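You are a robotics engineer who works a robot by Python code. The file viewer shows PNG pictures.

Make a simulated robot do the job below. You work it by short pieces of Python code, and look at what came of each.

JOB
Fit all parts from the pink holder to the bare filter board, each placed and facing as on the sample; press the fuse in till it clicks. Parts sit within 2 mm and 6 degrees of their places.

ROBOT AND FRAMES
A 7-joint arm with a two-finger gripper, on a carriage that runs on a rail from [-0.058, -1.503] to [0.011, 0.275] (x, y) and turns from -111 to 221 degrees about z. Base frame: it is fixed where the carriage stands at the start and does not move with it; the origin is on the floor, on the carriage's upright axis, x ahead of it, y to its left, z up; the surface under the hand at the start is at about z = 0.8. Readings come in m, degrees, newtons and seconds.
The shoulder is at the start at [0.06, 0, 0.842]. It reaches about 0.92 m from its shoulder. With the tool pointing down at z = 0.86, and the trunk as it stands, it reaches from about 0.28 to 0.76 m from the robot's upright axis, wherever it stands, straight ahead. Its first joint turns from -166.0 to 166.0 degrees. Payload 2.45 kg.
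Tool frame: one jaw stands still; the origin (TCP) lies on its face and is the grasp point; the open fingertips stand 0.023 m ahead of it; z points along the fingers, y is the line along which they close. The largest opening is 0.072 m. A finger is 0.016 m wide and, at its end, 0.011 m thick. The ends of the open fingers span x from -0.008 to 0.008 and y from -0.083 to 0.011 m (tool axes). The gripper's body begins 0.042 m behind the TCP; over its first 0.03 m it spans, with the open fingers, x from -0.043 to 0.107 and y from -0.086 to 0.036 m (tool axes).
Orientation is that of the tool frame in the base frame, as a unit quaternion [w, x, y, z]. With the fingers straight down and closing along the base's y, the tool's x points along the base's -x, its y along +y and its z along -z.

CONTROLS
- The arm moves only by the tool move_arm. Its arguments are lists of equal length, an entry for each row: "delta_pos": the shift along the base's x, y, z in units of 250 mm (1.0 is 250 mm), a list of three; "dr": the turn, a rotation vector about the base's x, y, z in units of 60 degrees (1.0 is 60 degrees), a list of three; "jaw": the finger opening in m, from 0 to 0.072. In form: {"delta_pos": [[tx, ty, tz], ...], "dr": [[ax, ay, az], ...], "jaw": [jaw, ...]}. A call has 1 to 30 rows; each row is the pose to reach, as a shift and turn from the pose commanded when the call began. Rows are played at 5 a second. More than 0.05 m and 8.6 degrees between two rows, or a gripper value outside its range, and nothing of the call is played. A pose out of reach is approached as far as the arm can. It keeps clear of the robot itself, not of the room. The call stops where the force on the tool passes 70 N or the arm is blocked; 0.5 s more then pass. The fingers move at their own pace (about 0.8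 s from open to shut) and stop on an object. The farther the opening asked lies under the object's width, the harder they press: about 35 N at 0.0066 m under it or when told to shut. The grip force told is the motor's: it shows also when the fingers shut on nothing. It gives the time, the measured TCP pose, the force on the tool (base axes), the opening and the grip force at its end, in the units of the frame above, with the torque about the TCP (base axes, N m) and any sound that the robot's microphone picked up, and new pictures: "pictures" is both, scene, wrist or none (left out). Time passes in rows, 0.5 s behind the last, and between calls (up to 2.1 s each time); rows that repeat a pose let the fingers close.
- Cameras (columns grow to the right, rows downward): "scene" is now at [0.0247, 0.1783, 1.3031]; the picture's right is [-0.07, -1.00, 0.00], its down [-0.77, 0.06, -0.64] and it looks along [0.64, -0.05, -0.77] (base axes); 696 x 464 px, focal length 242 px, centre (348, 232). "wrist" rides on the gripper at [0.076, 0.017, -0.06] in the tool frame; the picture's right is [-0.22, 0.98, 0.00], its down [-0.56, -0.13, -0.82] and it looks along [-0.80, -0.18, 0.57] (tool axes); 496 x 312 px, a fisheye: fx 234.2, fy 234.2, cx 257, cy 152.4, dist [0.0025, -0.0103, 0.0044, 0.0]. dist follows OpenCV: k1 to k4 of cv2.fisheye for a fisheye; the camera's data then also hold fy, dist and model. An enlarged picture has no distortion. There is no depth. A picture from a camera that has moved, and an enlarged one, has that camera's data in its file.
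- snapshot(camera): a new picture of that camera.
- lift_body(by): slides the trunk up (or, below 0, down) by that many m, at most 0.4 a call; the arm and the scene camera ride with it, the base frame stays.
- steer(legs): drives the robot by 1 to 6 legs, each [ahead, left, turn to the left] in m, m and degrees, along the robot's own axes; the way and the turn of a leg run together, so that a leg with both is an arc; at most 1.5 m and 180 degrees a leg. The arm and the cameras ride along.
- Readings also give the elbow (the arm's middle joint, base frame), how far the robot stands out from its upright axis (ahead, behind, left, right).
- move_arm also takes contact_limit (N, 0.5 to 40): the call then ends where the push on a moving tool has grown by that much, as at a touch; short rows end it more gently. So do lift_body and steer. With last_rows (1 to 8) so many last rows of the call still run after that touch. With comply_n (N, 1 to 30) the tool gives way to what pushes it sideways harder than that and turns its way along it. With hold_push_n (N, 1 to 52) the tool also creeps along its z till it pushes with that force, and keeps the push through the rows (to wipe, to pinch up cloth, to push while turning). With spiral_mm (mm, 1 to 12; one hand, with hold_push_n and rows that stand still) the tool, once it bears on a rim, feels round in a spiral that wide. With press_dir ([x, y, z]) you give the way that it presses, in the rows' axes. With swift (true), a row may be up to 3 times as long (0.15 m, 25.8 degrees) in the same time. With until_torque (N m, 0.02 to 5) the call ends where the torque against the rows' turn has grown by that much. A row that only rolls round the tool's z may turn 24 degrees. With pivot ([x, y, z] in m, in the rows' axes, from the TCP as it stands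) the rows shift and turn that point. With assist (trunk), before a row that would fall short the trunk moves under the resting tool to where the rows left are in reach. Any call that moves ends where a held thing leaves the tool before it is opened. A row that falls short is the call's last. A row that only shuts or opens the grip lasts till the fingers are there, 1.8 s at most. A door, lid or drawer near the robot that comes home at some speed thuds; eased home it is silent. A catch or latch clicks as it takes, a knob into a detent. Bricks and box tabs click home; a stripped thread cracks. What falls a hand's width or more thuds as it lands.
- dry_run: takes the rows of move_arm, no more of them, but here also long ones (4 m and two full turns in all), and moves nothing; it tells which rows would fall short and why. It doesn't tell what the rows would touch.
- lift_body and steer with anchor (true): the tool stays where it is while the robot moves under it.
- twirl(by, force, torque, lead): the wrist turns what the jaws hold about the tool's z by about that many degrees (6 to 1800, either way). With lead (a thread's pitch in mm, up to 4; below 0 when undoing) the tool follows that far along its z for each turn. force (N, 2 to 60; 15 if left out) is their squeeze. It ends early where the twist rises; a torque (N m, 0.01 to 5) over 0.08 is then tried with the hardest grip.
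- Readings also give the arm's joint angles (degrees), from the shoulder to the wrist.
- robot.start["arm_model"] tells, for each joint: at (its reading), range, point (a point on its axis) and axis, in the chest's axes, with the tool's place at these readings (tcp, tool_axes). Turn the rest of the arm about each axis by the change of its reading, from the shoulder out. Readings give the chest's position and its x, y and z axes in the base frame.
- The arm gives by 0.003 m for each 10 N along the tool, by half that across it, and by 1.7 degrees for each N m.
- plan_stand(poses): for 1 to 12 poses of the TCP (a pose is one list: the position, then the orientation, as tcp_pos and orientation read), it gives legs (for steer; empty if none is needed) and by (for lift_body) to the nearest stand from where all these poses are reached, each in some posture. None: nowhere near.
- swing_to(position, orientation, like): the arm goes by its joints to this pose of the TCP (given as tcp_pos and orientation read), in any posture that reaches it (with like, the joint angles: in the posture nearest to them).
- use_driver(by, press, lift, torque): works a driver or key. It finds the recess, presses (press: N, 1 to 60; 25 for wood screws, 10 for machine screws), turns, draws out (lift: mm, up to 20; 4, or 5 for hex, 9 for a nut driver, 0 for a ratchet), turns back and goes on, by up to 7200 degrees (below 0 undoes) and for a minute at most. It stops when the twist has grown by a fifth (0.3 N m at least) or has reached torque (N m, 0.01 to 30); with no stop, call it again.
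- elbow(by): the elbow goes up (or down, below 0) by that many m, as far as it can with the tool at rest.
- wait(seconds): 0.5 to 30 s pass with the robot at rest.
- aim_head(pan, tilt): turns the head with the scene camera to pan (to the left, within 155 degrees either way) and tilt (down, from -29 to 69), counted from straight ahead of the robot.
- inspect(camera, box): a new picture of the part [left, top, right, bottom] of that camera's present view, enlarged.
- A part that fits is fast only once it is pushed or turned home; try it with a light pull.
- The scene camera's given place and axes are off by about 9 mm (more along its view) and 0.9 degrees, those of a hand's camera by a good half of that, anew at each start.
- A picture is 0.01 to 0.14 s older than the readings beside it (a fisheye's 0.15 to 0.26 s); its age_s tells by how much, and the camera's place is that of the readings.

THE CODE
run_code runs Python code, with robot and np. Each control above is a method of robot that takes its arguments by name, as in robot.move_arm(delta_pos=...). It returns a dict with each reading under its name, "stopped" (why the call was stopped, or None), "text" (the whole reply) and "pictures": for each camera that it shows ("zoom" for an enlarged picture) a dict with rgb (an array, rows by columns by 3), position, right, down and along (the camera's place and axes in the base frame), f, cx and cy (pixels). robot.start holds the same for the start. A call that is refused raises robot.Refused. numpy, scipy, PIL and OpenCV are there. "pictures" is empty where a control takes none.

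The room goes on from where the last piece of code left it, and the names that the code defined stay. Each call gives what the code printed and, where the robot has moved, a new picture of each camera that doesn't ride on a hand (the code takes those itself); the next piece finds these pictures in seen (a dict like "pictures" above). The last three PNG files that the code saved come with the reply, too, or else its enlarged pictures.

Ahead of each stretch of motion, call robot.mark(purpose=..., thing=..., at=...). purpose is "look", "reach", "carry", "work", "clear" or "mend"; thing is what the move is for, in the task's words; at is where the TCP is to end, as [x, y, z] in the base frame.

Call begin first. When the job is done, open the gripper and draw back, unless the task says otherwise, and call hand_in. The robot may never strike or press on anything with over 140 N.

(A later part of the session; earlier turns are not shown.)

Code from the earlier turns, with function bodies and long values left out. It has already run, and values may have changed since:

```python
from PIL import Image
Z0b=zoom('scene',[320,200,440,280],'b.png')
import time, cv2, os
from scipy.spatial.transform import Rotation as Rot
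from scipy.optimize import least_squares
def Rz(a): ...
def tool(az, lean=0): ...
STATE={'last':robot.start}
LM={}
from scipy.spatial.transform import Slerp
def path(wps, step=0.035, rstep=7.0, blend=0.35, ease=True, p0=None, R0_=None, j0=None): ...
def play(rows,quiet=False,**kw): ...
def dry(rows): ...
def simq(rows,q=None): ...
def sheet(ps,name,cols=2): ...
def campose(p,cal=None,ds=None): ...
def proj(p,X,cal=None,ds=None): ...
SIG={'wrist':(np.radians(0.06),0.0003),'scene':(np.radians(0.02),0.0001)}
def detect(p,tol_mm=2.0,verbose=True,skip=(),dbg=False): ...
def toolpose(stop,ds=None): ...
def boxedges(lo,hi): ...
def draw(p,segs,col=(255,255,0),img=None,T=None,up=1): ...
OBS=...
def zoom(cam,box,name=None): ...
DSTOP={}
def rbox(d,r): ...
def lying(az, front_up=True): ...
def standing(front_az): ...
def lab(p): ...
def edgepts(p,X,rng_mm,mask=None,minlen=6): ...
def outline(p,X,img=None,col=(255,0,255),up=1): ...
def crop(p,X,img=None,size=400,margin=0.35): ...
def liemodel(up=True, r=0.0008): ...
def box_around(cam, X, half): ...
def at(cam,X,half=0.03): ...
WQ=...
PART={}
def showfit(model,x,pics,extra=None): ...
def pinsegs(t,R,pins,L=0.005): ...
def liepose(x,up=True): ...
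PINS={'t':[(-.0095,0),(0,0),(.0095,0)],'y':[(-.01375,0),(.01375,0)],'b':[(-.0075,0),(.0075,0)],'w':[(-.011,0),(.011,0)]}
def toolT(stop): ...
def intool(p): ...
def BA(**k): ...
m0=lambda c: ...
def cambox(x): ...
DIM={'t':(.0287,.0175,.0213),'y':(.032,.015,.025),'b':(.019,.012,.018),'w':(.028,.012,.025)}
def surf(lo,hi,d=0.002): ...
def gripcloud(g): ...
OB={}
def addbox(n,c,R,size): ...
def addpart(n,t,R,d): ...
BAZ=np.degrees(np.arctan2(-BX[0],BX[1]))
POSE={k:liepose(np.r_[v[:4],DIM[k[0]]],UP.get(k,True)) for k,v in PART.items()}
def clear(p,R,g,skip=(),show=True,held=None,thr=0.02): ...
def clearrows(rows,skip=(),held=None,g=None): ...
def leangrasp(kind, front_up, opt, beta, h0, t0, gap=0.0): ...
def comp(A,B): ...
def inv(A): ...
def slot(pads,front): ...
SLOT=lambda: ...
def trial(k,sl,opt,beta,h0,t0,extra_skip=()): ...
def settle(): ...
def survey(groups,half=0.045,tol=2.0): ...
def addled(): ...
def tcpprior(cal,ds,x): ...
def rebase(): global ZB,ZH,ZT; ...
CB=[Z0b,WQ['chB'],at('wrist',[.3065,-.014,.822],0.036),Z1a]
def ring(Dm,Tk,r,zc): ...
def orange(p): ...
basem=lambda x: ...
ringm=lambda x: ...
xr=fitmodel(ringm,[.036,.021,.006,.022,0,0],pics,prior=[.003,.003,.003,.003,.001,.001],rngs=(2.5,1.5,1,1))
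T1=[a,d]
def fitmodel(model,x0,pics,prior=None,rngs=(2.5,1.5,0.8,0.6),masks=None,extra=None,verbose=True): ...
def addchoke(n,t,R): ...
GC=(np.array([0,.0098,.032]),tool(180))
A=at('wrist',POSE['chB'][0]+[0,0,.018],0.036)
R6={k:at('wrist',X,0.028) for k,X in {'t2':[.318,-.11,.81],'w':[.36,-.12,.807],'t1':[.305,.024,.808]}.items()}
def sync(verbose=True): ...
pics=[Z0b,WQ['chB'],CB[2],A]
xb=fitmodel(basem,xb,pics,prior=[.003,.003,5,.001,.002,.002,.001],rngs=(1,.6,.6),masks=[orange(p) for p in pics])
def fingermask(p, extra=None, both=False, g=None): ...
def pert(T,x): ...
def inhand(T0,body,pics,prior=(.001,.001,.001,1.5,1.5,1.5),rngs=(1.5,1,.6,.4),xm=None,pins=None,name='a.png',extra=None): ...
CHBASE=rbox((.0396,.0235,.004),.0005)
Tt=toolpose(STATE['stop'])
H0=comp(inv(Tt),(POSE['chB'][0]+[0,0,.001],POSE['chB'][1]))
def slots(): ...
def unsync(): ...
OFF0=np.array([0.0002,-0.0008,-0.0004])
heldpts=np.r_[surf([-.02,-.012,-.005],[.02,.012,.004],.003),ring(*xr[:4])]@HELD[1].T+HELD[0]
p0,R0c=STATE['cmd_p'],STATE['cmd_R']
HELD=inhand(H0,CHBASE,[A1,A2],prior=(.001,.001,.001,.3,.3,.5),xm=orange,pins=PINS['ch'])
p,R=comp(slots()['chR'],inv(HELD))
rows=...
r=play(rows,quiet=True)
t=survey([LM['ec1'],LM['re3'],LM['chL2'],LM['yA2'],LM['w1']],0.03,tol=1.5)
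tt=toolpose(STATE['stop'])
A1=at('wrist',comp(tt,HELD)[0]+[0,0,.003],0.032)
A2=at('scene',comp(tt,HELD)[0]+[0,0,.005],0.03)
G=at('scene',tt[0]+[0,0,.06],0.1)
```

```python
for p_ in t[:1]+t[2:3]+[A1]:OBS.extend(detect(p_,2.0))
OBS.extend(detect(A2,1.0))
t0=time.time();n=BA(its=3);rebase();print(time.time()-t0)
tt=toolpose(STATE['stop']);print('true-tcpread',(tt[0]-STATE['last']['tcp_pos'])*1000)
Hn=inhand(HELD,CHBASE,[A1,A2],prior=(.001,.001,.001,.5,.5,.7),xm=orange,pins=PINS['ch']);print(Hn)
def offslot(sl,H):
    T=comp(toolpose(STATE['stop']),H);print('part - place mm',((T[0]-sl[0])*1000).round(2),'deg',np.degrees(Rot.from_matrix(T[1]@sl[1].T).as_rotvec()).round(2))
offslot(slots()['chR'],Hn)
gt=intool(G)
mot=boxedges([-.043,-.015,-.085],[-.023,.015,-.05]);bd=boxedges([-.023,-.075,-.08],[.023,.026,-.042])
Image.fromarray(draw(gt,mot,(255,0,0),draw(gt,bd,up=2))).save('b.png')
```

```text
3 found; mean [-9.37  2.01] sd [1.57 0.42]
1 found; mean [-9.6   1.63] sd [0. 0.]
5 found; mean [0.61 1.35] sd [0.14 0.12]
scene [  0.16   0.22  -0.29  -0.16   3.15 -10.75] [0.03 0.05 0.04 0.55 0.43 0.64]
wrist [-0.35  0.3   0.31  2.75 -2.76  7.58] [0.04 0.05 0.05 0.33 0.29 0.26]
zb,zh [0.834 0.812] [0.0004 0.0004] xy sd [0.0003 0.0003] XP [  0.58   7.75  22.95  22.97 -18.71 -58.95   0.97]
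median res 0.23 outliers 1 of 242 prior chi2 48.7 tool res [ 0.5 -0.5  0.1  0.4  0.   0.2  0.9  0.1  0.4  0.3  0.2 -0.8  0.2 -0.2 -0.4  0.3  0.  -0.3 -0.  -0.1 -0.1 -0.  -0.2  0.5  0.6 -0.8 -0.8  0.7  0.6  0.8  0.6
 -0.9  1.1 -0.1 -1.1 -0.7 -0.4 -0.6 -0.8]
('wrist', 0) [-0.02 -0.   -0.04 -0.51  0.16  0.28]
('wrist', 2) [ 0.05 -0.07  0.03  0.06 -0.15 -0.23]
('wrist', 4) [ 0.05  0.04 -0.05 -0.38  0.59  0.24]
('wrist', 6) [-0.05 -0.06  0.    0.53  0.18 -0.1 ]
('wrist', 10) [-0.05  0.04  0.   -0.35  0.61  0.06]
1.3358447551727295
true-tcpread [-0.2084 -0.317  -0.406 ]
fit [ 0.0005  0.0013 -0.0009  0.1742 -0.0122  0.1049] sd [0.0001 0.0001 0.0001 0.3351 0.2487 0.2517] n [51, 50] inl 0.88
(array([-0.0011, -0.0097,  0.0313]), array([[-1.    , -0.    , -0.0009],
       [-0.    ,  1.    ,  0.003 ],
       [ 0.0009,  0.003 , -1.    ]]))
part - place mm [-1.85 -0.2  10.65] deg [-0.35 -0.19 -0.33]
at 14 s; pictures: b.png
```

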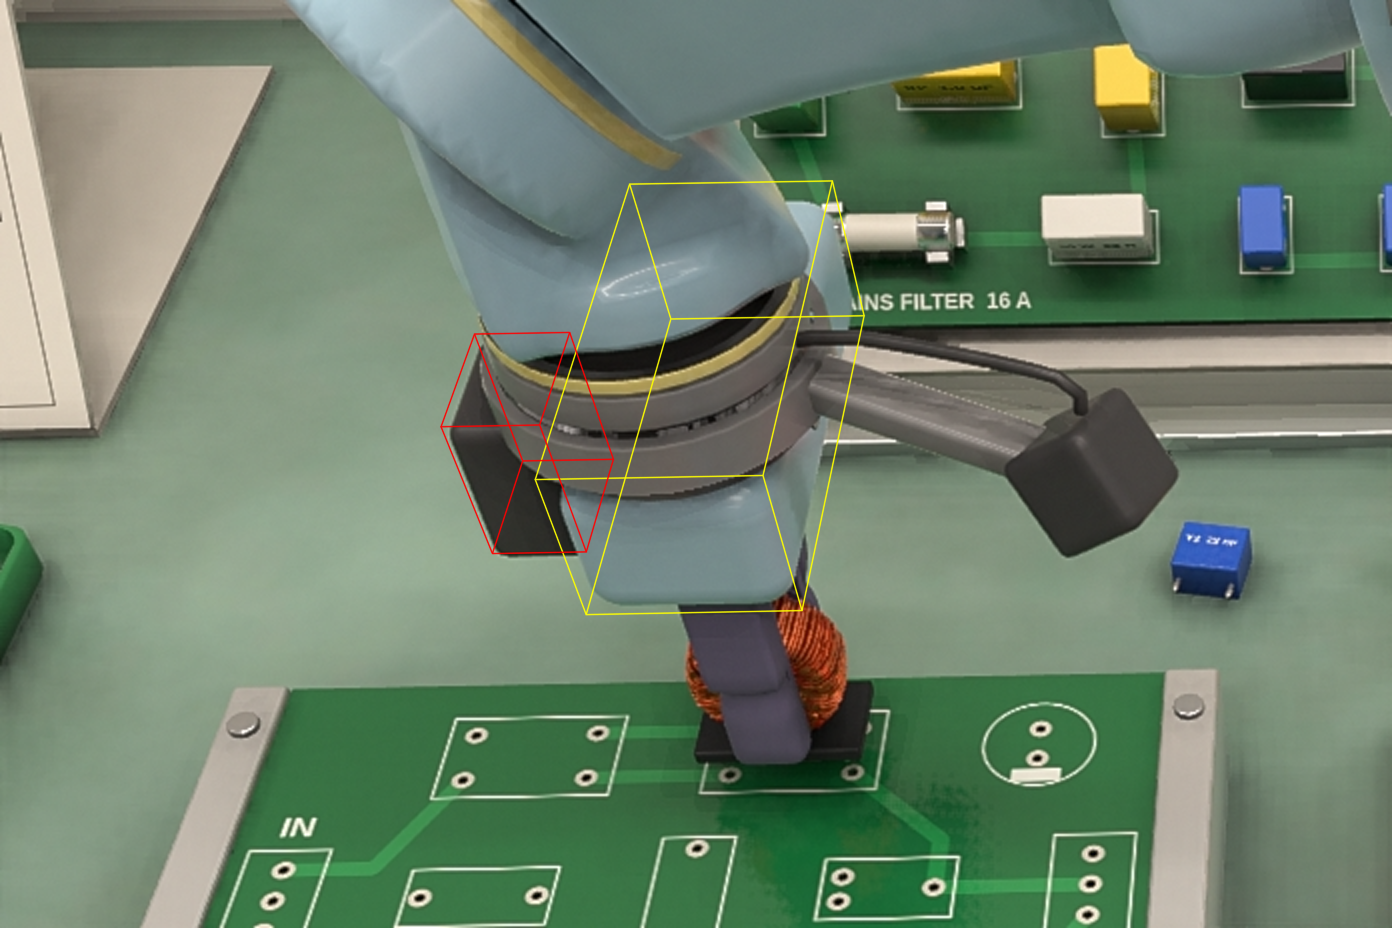

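```python
BODY=np.r_[surf([-.024,-.078,-.082],[.024,.028,-.042],.004),surf([-.043,-.03,-.087],[-.022,.017,-.048],.003)]
HELD=Hn;sync()
p,R=comp(slots()['chR'],inv(HELD))
rows=path([(p+[0,0,.0062],R,None,.003)])
r=play(rows,quiet=True);print(r['stopped'],r['contact_force']);settle()
def pnp(obs,verbose=True):
    # this stop's hand pose from the pads alone, cameras and pads fixed
    s_=STATE['stop'];key=('wrist',s_);ob=[o for o in obs if o[0]['cam']=='wrist']
    def res(x):
        ds={key:x};r=[x[:3]/SIG['wrist'][0],x[3:]/SIG['wrist'][1],(toolpose(s_,ds)[0]-STATE['last']['tcp_pos'])/0.0005]
        r+=[(proj(o[0],LM[o[1]],None,ds)-o[2:4])/max(o[4],0.4) for o in ob];return np.concatenate(r)
    s=least_squares(res,np.zeros(6),x_scale=1e-3,loss='soft_l1',f_scale=2);DSTOP[key]=s.x
    if verbose:print('pnp n',len(ob),'shift mm',(s.x[3:]*1000).round(2),'deg',np.degrees(s.x[:3]).round(2),'res',np.abs(s.fun[9:]).mean().round(2) if ob else None)
def locate(keys,half=0.03):
    ps=[q for q in(at('wrist',LM[k],half) for k in keys) if q is not None]
    ob=[o for q in ps for o in detect(q,1.8,False)];pnp(ob,False)
    ob=[o for q in ps for o in detect(q,0.6,False)];pnp(ob);OBS.extend(ob);return ps
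locate(['ec1','re3','chR2','yA2','w1'])
tt=toolpose(STATE['stop']);A1=at('wrist',comp(tt,HELD)[0]+[0,0,.003],0.032);A2=at('scene',comp(tt,HELD)[0]+[0,0,.005],0.03)
Hn=inhand(HELD,CHBASE,[A1,A2],prior=(.001,.001,.001,.5,.5,.7),xm=orange,pins=PINS['ch'],name='c.png');offslot(slots()['chR'],Hn)
print('true-cmd',(tt[0]-STATE['cmd_p'])*1000)
```

```text
true-cmd mm [-0.2   0.98 -1.17] deg [-0.35 -0.01 -0.23] total [ 0.   0.2 -1.6]
stop 11 err mm [-0.3427  0.1608 -0.3733] deg [ 0.1015 -0.1711  0.2514]
None [-0.5, -0.3, -0.3]
pnp n 16 shift mm [0.46 0.43 0.12] deg [ 0.05 -0.05  0.04] res 0.14
fit [-0.      0.      0.0001  0.2866  0.0782  0.1089] sd [0.0001 0.0001 0.0001 0.3479 0.2526 0.2535] n [52, 49] inl 0.86
part - place mm [-0.39 -0.36  5.87] deg [ 0.09 -0.52  0.03]
true-cmd [-0.5147 -0.5263 -0.3199]
at 16 s; pictures: scene
```

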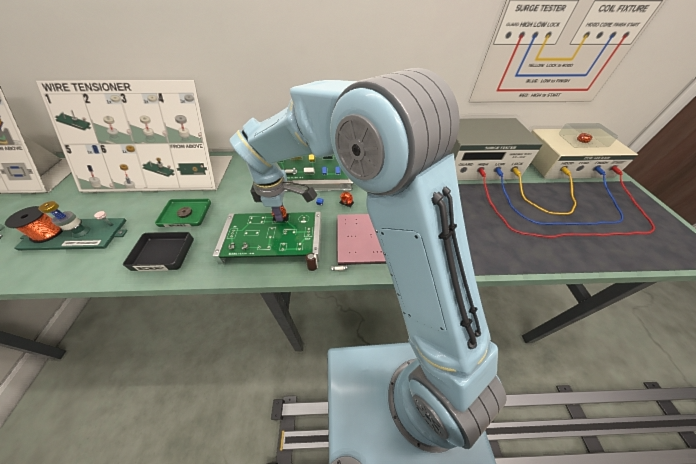

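```python
print(os.getcwd(),sorted([(round(os.path.getmtime(f)-time.time()),f) for f in os.listdir('.') if f.endswith('.png')])[-8:])
Image.open('c.png').save('a.png')
```

```text
/workdir/runs/start0 [(-46, 'a.png'), (-46, 'b.png'), (-13, 'c.png')]
at 16 s; pictures: none, as the robot has not moved
```

View /workdir/runs/start0/c.png

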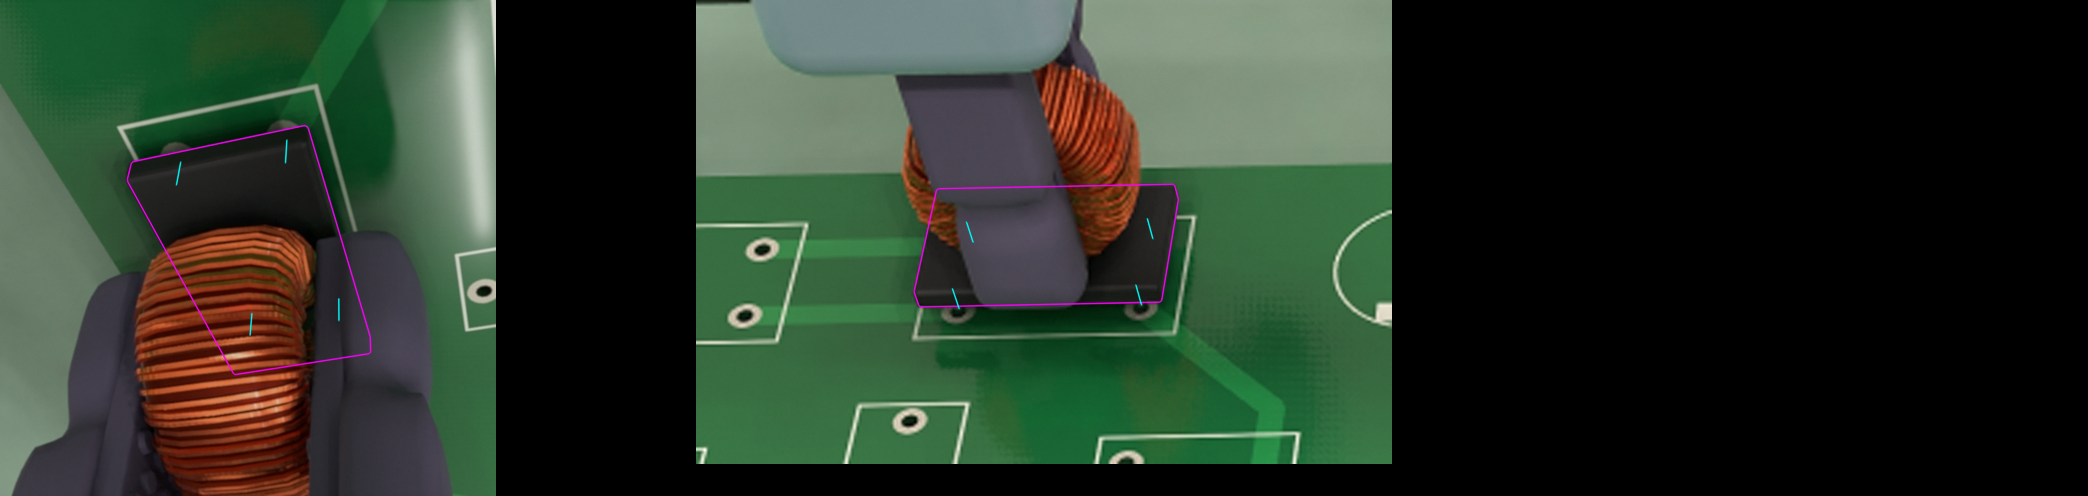

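```python
_sheet=sheet
def sheet(ps,name,cols=2):
    _sheet(ps,name,min(cols,len(ps)));im=Image.open(name)
    if max(im.size)>1600:s=1600/max(im.size);im.resize((int(im.size[0]*s),int(im.size[1]*s)),Image.LANCZOS).save(name)
HELD=Hn;sync()
p,R=comp(slots()['chR'],inv(HELD))
rows=[(p+[0,0,z],R,STATE['jaw']) for z in(.0045,.003,.0015,0,-.0015,-.003,-.004)]
robot.mark(purpose='work',thing='choke',at=p.round(4).tolist())
r=play(rows,contact_limit=14);zoom('wrist',[200,100,300,200])
locate(['ec1','re3','yA2','w1'])
tt=toolpose(STATE['stop']);A1=at('wrist',comp(tt,HELD)[0]+[0,0,.003],0.032);A2=at('scene',comp(tt,HELD)[0]+[0,0,.005],0.03)
Hn=inhand(HELD,CHBASE,[A1,A2],prior=(.001,.001,.001,.5,.5,.7),xm=orange,pins=PINS['ch'],name='c.png');offslot(slots()['chR'],Hn)
```

```text
true-cmd mm [-0.51 -0.53 -0.32] deg [ 0.17 -0.23  0.14] total [-0.5 -0.3 -1.9]
clock: 17.3
tcp_pos: [0.4585, 0.3219, 0.8656]
orientation: [-0.001, -0.695, 0.719, 0.002]
contact_force: [-4.0, -3.7, 9.5]
ft_torque: [-0.12, -0.07, -0.09]
grip_width: 0.0191
grasp_force: 35.2
joint angles: [-31.8, 27.4, 10.0, 95.0, -23.8, 68.5, -63.4]
elbow: [0.243, 0.1194, 1.1843]
joints allow a turn about the tool's z of: [350.0, -130.0]
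trunk travel left (down, up): [-0.325, 0.265]
robot x, y, heading: [0.0015, 0.0024, -0.1]
stands out: [0.538, 0.228, 0.49, 1.718]
chest position: [0.0005, -0.0006, 0.8437]
chest axes: [[1.0, 0.0, 0.0007], [0.0, 1.0, 0.0005], [-0.0007, -0.0005, 1.0]]
head pan, tilt: [-4.2, 50.2]
stop 13 err mm [-0.004   0.4752  4.1279] deg [-0.0638 -0.21    0.1427]
pnp n 17 shift mm [0.33 0.79 0.51] deg [ 0.07  0.   -0.01] res 0.13
scene camera has moved [0.0239 0.1777 1.3037] [ 0.6388 -0.0469 -0.768 ]
fit [ 0.0001 -0.0001 -0.0001  0.1588 -0.2958 -0.0309] sd [0.0001 0.0001 0.0001 0.3416 0.2717 0.2507] n [52, 49] inl 0.86
part - place mm [0.48 0.01 0.28] deg [ 0.31 -0.31 -0.06]
at 17 s; pictures: scene, c.png
```

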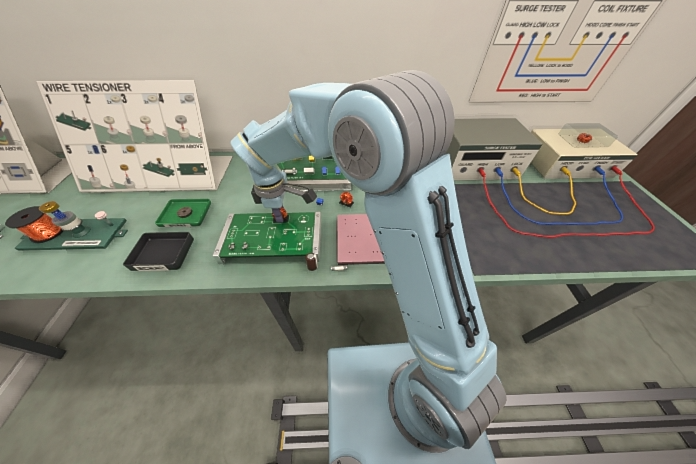

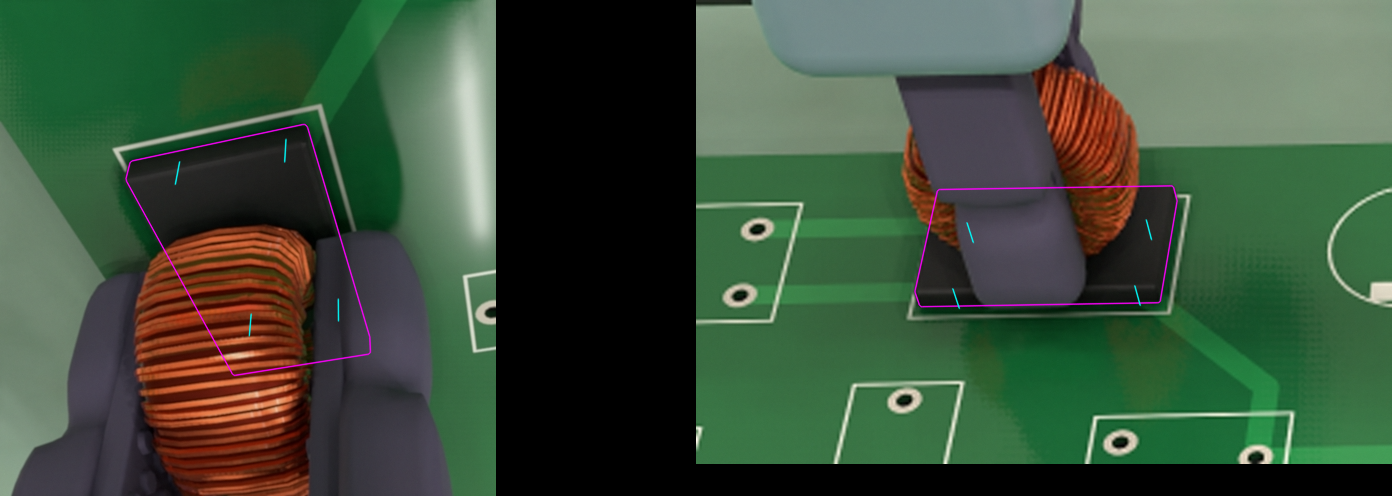

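```python
def fixscene(p): return p
robot.mark(purpose='work',thing='choke',at=(p+[0,0,.0015]).round(4).tolist())
rows=[(p+[0,0,z],R,STATE['jaw']) for z in(-.001,.001,.002,.002)]
r=play(rows,contact_limit=None) if False else play(rows)
zoom('wrist',[200,100,300,200]);locate(['ec1','re3','yA2','w1'])
tt=toolpose(STATE['stop']);A1=at('wrist',comp(tt,HELD)[0]+[0,0,.003],0.032);A2=at('scene',comp(tt,HELD)[0]+[0,0,.005],0.03)
Hn=inhand(HELD,CHBASE,[A1,A2],prior=(.001,.001,.001,.5,.5,.7),xm=orange,pins=PINS['ch'],name='c.png');offslot(slots()['chR'],Hn)
```

```text
clock: 18.2
tcp_pos: [0.4597, 0.3236, 0.8686]
orientation: [-0.003, -0.694, 0.72, 0.005]
contact_force: [-2.7, -0.5, -0.9]
ft_torque: [-0.01, 0.1, -0.08]
grip_width: 0.0191
grasp_force: 35.3
joint angles: [-31.5, 27.3, 10.2, 94.7, -23.7, 69.1, -63.9]
elbow: [0.243, 0.1194, 1.1843]
joints allow a turn about the tool's z of: [350.0, -130.0]
trunk travel left (down, up): [-0.325, 0.265]
robot x, y, heading: [0.0015, 0.0024, -0.1]
stands out: [0.539, 0.228, 0.49, 1.718]
chest position: [0.0009, -0.0002, 0.8435]
chest axes: [[1.0, 0.0001, 0.0001], [-0.0001, 1.0, 0.0], [-0.0001, 0.0, 1.0]]
head pan, tilt: [-4.2, 50.2]
stop 14 err mm [1.196  2.1752 1.1279] deg [ 0.024   0.1938 -0.0192]
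pnp n 17 shift mm [-1.05  0.97 -0.68] deg [ 0.07 -0.03 -0.01] res 0.15
fit [-0.0002 -0.0005  0.0002 -0.1024 -0.6716  0.2399] sd [0.0001 0.0001 0.0001 0.3827 0.278  0.2762] n [52, 49] inl 0.72
part - place mm [0.99 0.69 0.99] deg [ 0.71  0.3  -0.3 ]
at 18 s; pictures: scene, c.png
```

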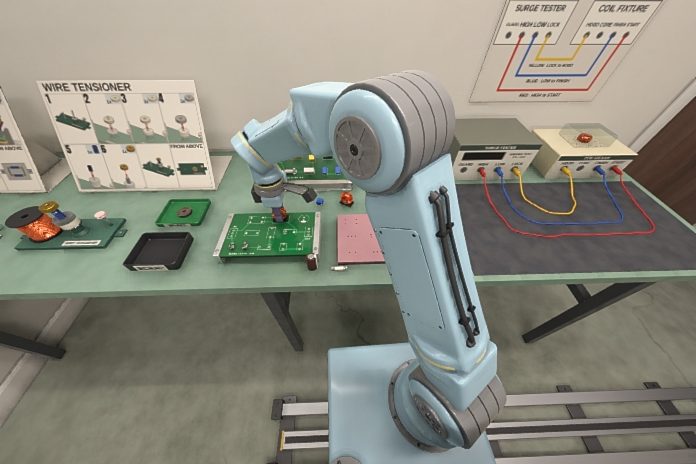

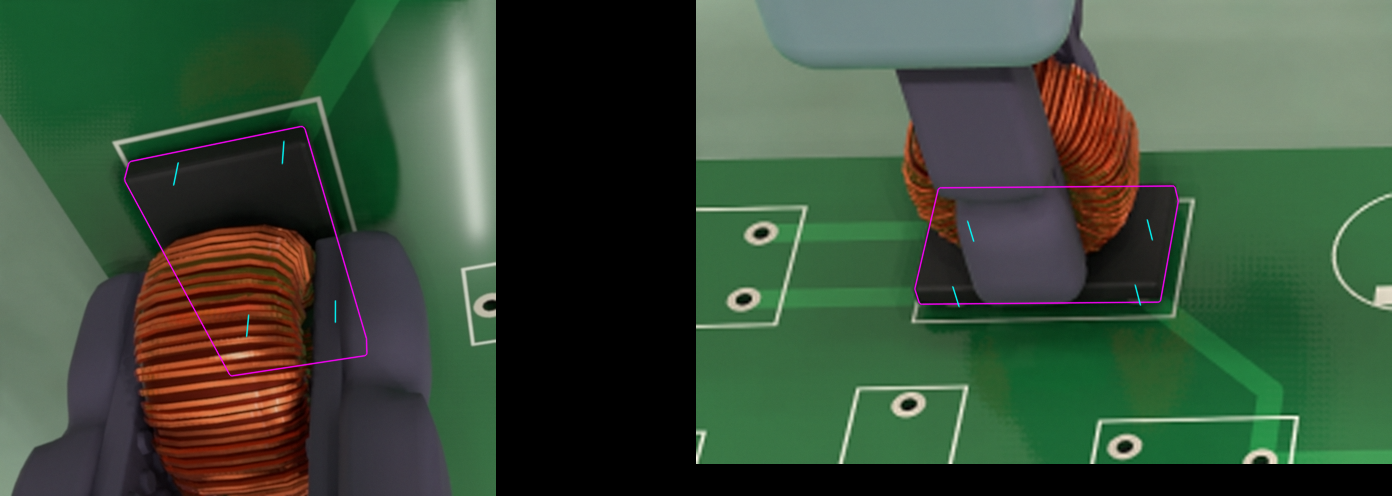

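```python
pc=p+[-.0008,-.0007,0]
rows=[(pc+[0,0,z],R,STATE['jaw']) for z in(.0005,-.001,-.0025)]
robot.mark(purpose='work',thing='choke',at=p.round(4).tolist())
r=play(rows,quiet=True);print(r['contact_force'],r['tcp_pos'])
zoom('wrist',[200,100,300,200]);locate(['ec1','re3','yA2','w1']);offslot(slots()['chR'],HELD)
addchoke('chR',*slots()['chR'])
x=fitmodel(liemodel(False),PART['t1'],T1+[R6['t1']],prior=[.004,.004,5,.0001,.0003,.0003,.0003],rngs=(1,.6,.5));PART['t1']=x
POSE['t1']=liepose(x,False);addpart('t1',*POSE['t1'],DIM['t'])
trial('t1','IN','B',52,.009,.0095)
```

```text
stop 15 err mm [2.596  0.3752 3.0279] deg [ 0.0983 -0.213   0.142 ]
[0.4, -0.2, 4.5] [0.4603, 0.3211, 0.866]
pnp n 17 shift mm [-0.55  0.7  -0.07] deg [-0.   -0.01  0.08] res 0.14
part - place mm [ 0.36 -0.47  0.19] deg [ 0.1  -0.11  0.03]
fit [ 0.2945  0.0251 -1.0991  0.8     0.0286  0.0173  0.0214] sd [0.     0.     0.1258 0.0001 0.     0.0001 0.0001] n [102, 109, 108] inl 0.85
t1 IN B 52 [0.3219 0.0389 0.8235] [0.4126 0.4259 0.8612]
  fix/table 2.9; mov/table 2.9; mov/holder 6.1; fix/holder 6.7; body/holder 7.0; body/table 19.0
  fix/board 4.1; mov/board 4.1; fix/railL 11.6; mov/railL 11.6; fix/clipL 11.7; cam/board 14.3
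  pick + [ -6  25  -1 124 -25  99 -28] - [  -3   25    3  124 -145  -99 -145]
  place + [ -42   25    0  108   47   37 -101] - [ -41   25    2  108 -115  -36   99]
at 19 s; pictures: scene, 167_zoom.png, 168_zoom.png, 169_zoom.png
```

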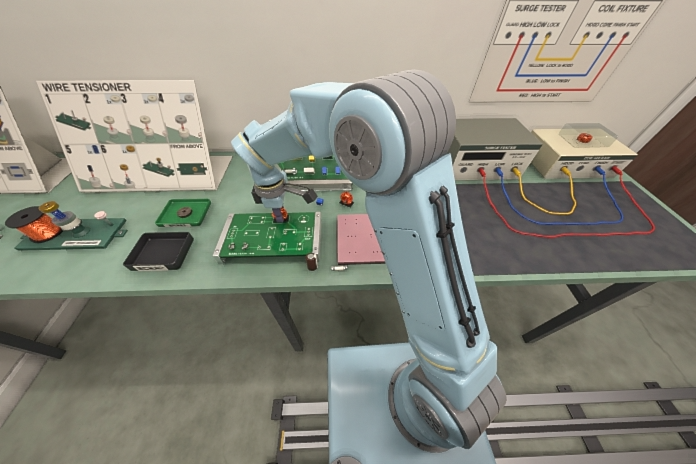

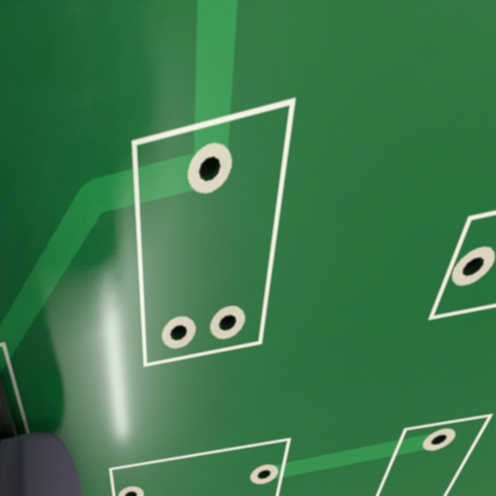

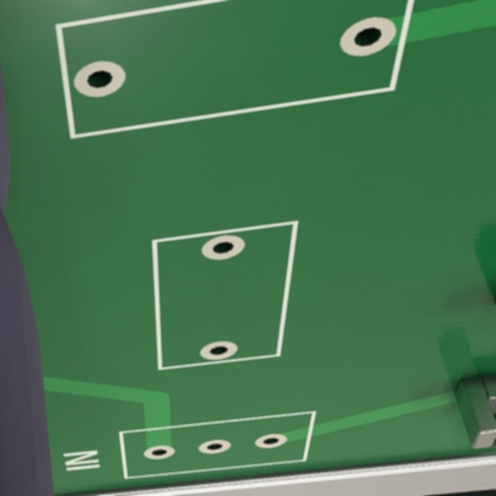

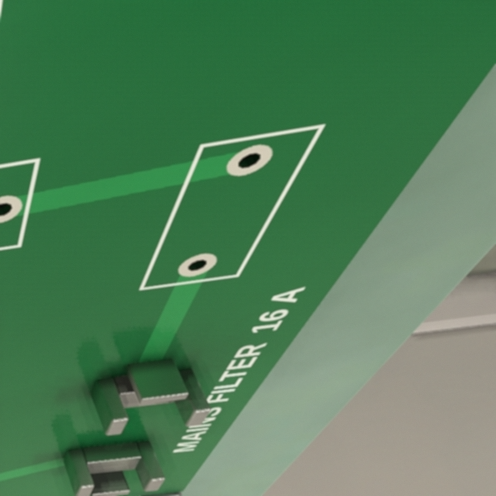

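```python
def release(p,R,jaw,up,thing,side=0.0015,skip=(),go=True):
    # p,R: the commanded pose with no load; up: list of further points
    rows=[(p,R,STATE['jaw']),(p,R,jaw)]
    q=p+R[:,1]*side
    rows+=[(q+0.12*(np.array(up[0])-q)*[1,1,1],R,jaw)]
    rows+=path([(np.array(u),R,jaw,.025) for u in up],p0=rows[-1][0],R0_=R,j0=jaw,ease=False)
    clearrows(rows[2:],skip,g=jaw)
    if not go:return rows
    robot.mark(purpose='clear',thing=thing,at=np.round(up[-1],4).tolist())
    r=play(rows,quiet=True);print(r['stopped'],r['contact_force'],r['grip_width']);return r
release(pc,R,0.028,[pc+R[:,1]*.002+[0,0,.045]],'choke')
unsync()
G1=leangrasp('t',False,'B',52,.009,.0095);p,R=comp(POSE['t1'],G1)
pre=p+R[:,1]*.003-0.016*R[:,2]+[0,0,.012]
rows=path([([.41,.22,.935],tool(240,-15),0.033),(pre+[.015,.02,.035],R,0.037),(pre,R,0.037,0.02)],step=.04,rstep=8)
clearrows(rows);print(simq(rows)[[0,-1]].round(0));dry(rows)
robot.mark(purpose='reach',thing='terminal block',at=p.round(4).tolist())
r=play(rows,quiet=True);print(r['stopped'],r['contact_force']);settle()
locate(['h27','h25','h22','h19'])
A=at('wrist',OB['t1'][0],0.026);B=zoom('scene',[208,195,328,275])
x=fitmodel(liemodel(False),PART['t1'],[A],prior=[.004,.004,5,.0001,.0001,.0001,.0001],rngs=(2,1,.6,.5));print(x-PART['t1'])
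sheet([outline(A,liemodel(False)(x)),B],'a.png')
```

```text
path: fix/chR 1.0@0; fix/chRbase 5.6@0; mov/chR 6.8@1; mov/chRbase 7.9@0; mov/board 9.6@0; fix/board 9.9@0
stop 16 err mm [ 1.8946 -2.5976 -0.188 ] deg [0.1071 0.2731 0.1426]
None [0.5, -0.5, 0.1] 0.0281
  path: fix/t1 9.7@15; mov/t1 11.1@15; mov/holder 15.6@15; fix/holder 16.2@15; mov/chR 16.9@0; fix/chR 17.3@0
[[-32.  23.   9.  93. -27.  79. -64.   0.]
 [-17.  24. -14. 121. -26. 107. -36.   0.]]
16 rows: every row is in reach
stop 17 err mm [-0.555   1.56    1.3409] deg [-0.1447  0.1061  0.2773]
None [-0.5, -0.8, -0.4]
pnp n 7 shift mm [-0.29 -1.09 -1.18] deg [-0.1   0.03 -0.02] res 1.46
fit [ 0.2945  0.0251 -1.1409  0.8     0.0286  0.0173  0.0215] sd [0.0001 0.0001 0.231  0.0001 0.0001 0.0001 0.0001] n [87] inl 0.84
[ 0.      0.     -0.0419  0.      0.0001  0.      0.    ]
at 25 s; pictures: scene, a.png
```

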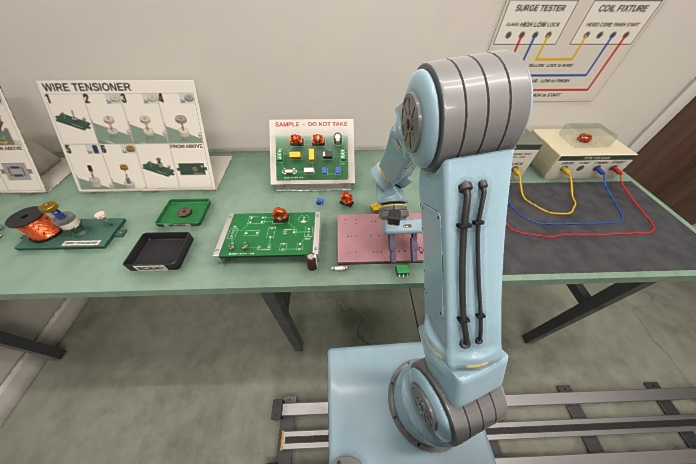

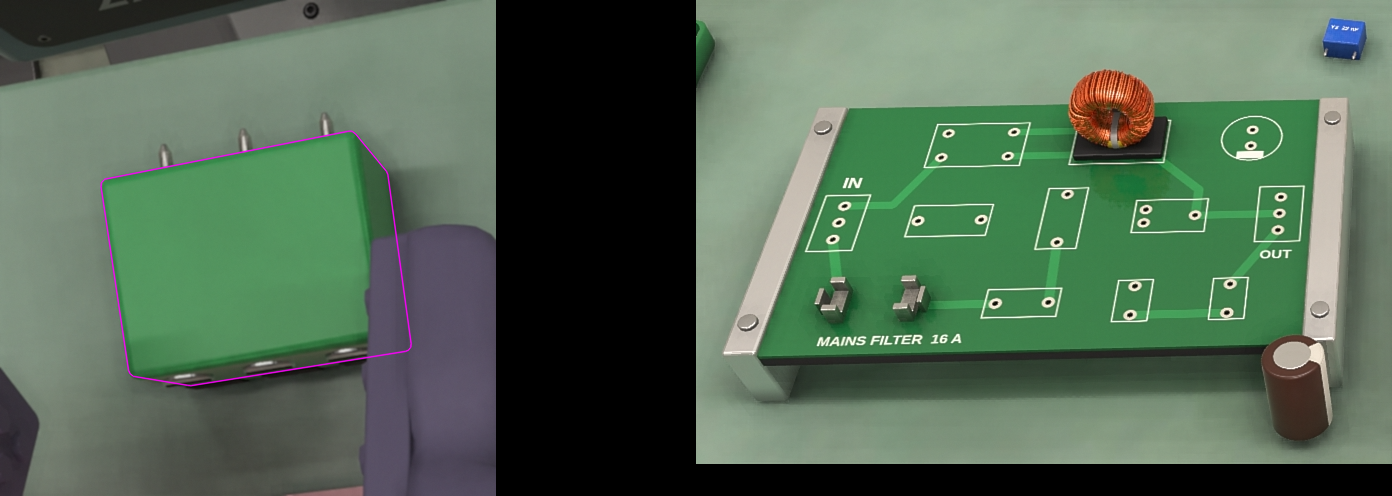

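```python
def grasp(p,R,W,open_,gap=.002,skip=(),via=None):
    rows=path(([] if via is None else via)+[(p+R[:,1]*gap-R[:,2]*.002,R,open_,.010)])
    rows+=[(p+R[:,1]*.0005,R,open_-.002),(p+R[:,1]*.0005,R,max(0,W-.011))]
    clearrows(rows[:-1],skip)
    r=play(rows,quiet=True);r=settle();print(r['stopped'],r['mean force'],r['grip_width'],r['grasp_force']);return r
sync();PART['t1']=x;POSE['t1']=liepose(x,False);p,R=comp(POSE['t1'],G1)
grasp(p,R,DIM['t'][0],0.037)
locate(['h27','h25','h22'])
tt=toolpose(STATE['stop']);print('true-cmd',(tt[0]-STATE['cmd_p'])*1000)
TB=rbox(DIM['t'],.0008)
H0=comp(inv(tt),POSE['t1'])
A1=at('wrist',POSE['t1'][0]+[.008,0,0],0.024);A2=at('scene',POSE['t1'][0]+[.008,0,0],0.024)
HELD=inhand(H0,TB,[A1,A2],prior=(.001,.001,.001,1,1,1),pins=PINS['t'],name='c.png');print(HELD,inv(G1))
```

```text
true-cmd mm [-0.89  0.61  0.52] deg [-0.16  0.03  0.06] total [-0.7 -0.2  0.1]
  path: fix/t1 0.5@4; fix/table 2.9@4; mov/table 2.9@4; mov/holder 6.1@4; mov/t1 6.4@1; fix/holder 6.7@3; body/holder 7.1@4; body/table 19.1@4
stop 19 err mm [ 1.8576 -1.9011 -2.0568] deg [-0.0908  0.2086  0.1663]
None [0.14, 0.1, -0.12] 0.0276 35.1
pnp n 7 shift mm [ 0.05 -0.68 -0.85] deg [-0.03 -0.    0.03] res 0.85
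true-cmd [ 1.3002 -0.9338 -0.6677]
fit [ 0.0005 -0.0002 -0.0002  0.0506  1.43   -0.2454] sd [0.0001 0.     0.0001 0.2301 0.3034 0.3205] n [77, 71] inl 0.95
(array([ 0.0068, -0.014 ,  0.0311]), array([[ 0.0035,  0.7734, -0.634 ],
       [ 1.    , -0.0045,  0.0001],
       [-0.0028, -0.634 , -0.7734]])) (array([ 0.0049, -0.0143,  0.0306]), array([[ 0.    ,  0.788 , -0.6157],
       [ 1.    , -0.    ,  0.    ],
       [-0.    , -0.6157, -0.788 ]]))
at 28 s; pictures: scene, c.png
```

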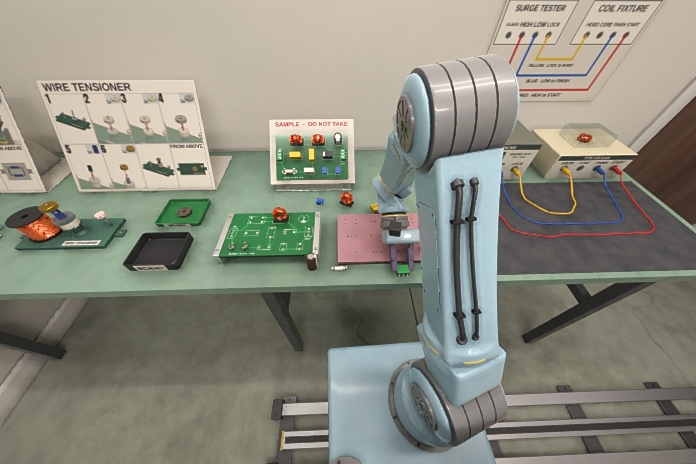

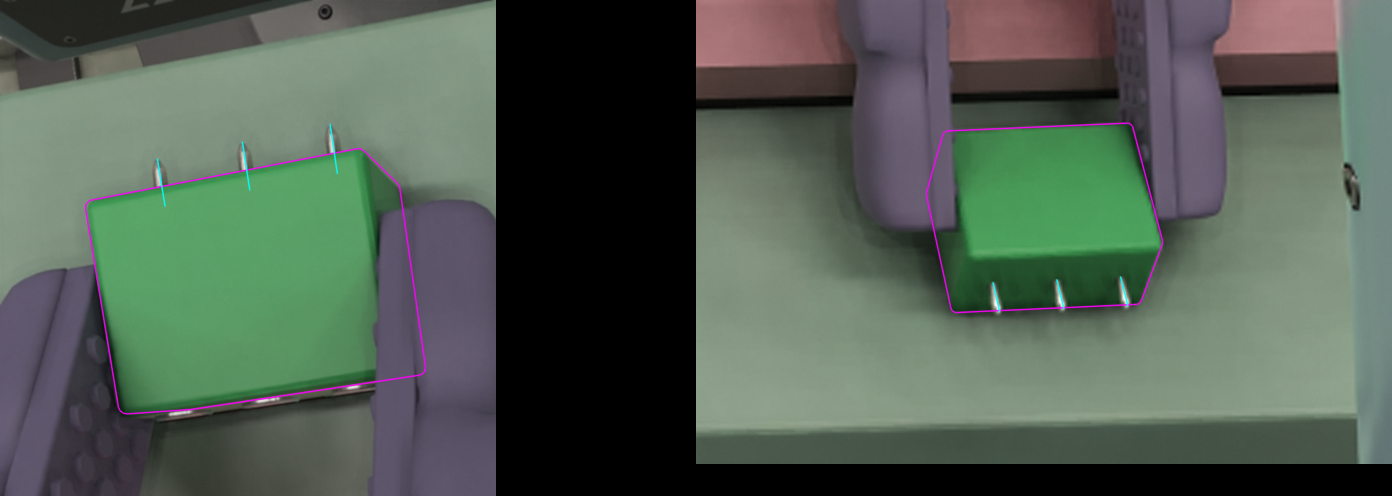

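```python
def heldcloud(kind,H):
    W,T,Hh=DIM[kind];X=np.r_[surf([-W/2,-T/2,0],[W/2,T/2,Hh],.003),[[a_,b_,-.005] for a_,b_ in PINS[kind]]];return X@H[1].T+H[0]
HELD=inhand(H0,TB,[A1,A2],prior=(.001,.001,.001,.5,.3,.5),pins=PINS['t'],name='c.png')
OB.pop('t1');unsync()
p,R=comp(slots()['IN'],inv(HELD));p0,R0c=STATE['cmd_p'],STATE['cmd_R']
def mid(Ra,Rb,a): return Slerp([0,1],Rot.from_matrix([Ra,Rb]))(a).as_matrix()
rows=path([(p0+[0,0,.03],R0c,None,.02),([.345,.16,.925],mid(R0c,R,.35)),(p+[-.01,-.03,.05],mid(R0c,R,.92)),(p+[0,0,.010],R,None,.02)],step=0.04,rstep=8)
clearrows(rows,held=heldcloud('t',HELD),g=.0285);print(simq(rows)[::3].round(0));dry(rows)
```

```text
fit [ 0.0002 -0.0002 -0.      0.1046  0.2512 -0.1478] sd [0.0001 0.     0.     0.2064 0.2424 0.2747] n [78, 70] inl 0.85
  path: held/board 5.0@18; held/table 5.2@0; held/railL 6.7@18; mov/table 7.7@0; fix/table 7.8@0; mov/holder 9.5@0; fix/holder 10.0@0; body/holder 11.9@0; fix/clipL 13.3@18; held/holder 15.2@0
[[-17.  25. -15. 124. -24. 102. -35.   0.]
 [-21.  16. -10. 120. -23. 104. -39.   0.]
 [-25.  11.  -5. 115. -16.  97. -45.   0.]
 [-30.  11.   0. 112.  -4.  80. -49.   0.]
 [-32.  14.   5. 109.   8.  61. -58.   0.]
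 [-31.  19.  13. 107.  23.  43. -74.   0.]
 [-27.  25.  20. 107.  34.  31. -87.   0.]]
19 rows: every row is in reach
at 28 s; pictures: scene, c.png
```

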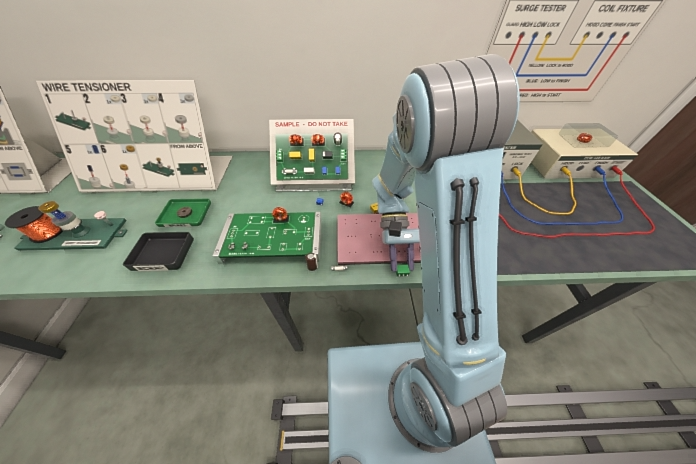

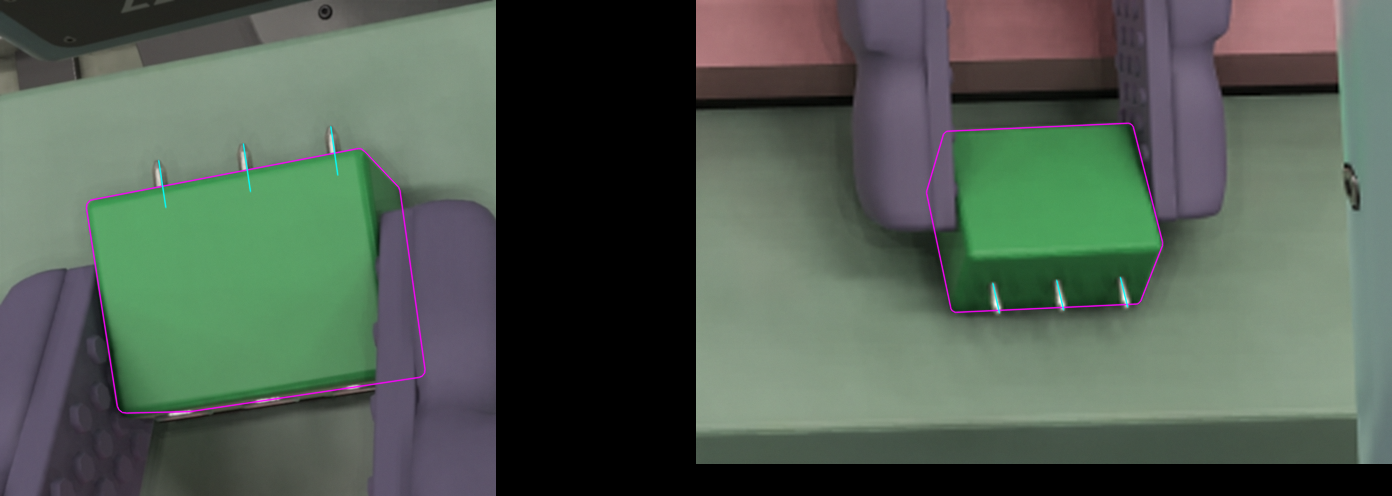

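```python
robot.mark(purpose='carry',thing='terminal block',at=p.round(4).tolist())
r=play(rows,quiet=True);print(r['stopped'],r['contact_force'],r['grip_width'],r['grasp_force']);settle()
ps=locate(['yA2','in2','chL4','yA1'],0.025)
tt=toolpose(STATE['stop']);c=comp(tt,HELD)[0];A1=at('wrist',c+[0,0,.005],0.024);A2=at('scene',c+[0,0,.005],0.028)
Hn=inhand(HELD,TB,[A1,A2],prior=(.001,.001,.001,.7,.7,.7),pins=PINS['t'],name='c.png');offslot(slots()['IN'],Hn);offslot(slots()['IN'],HELD)
sheet(ps,'a.png',2);print('true-cmd',(tt[0]-STATE['cmd_p'])*1000)
```

```text
stop 21 err mm [2.2877 0.3505 0.7106] deg [-0.196  -0.1855 -0.0406]
None [0.8, -0.6, -0.8] 0.0276 34.7
pnp n 22 shift mm [-0.24  0.94  0.29] deg [-0.03 -0.03 -0.02] res 0.24
fit [-0.0003 -0.0001  0.0001  0.0571 -0.5903  0.0676] sd [0.0001 0.0001 0.0001 0.4179 0.3268 0.3739] n [77, 21] inl 0.67
part - place mm [ 1.86 -0.56 10.35] deg [ 0.37 -0.14 -0.3 ]
part - place mm [ 1.74 -0.84 10.24] deg [-0.22 -0.11 -0.21]
true-cmd [ 1.6352 -0.6748  0.2695]
at 32 s; pictures: scene, c.png, a.png
```

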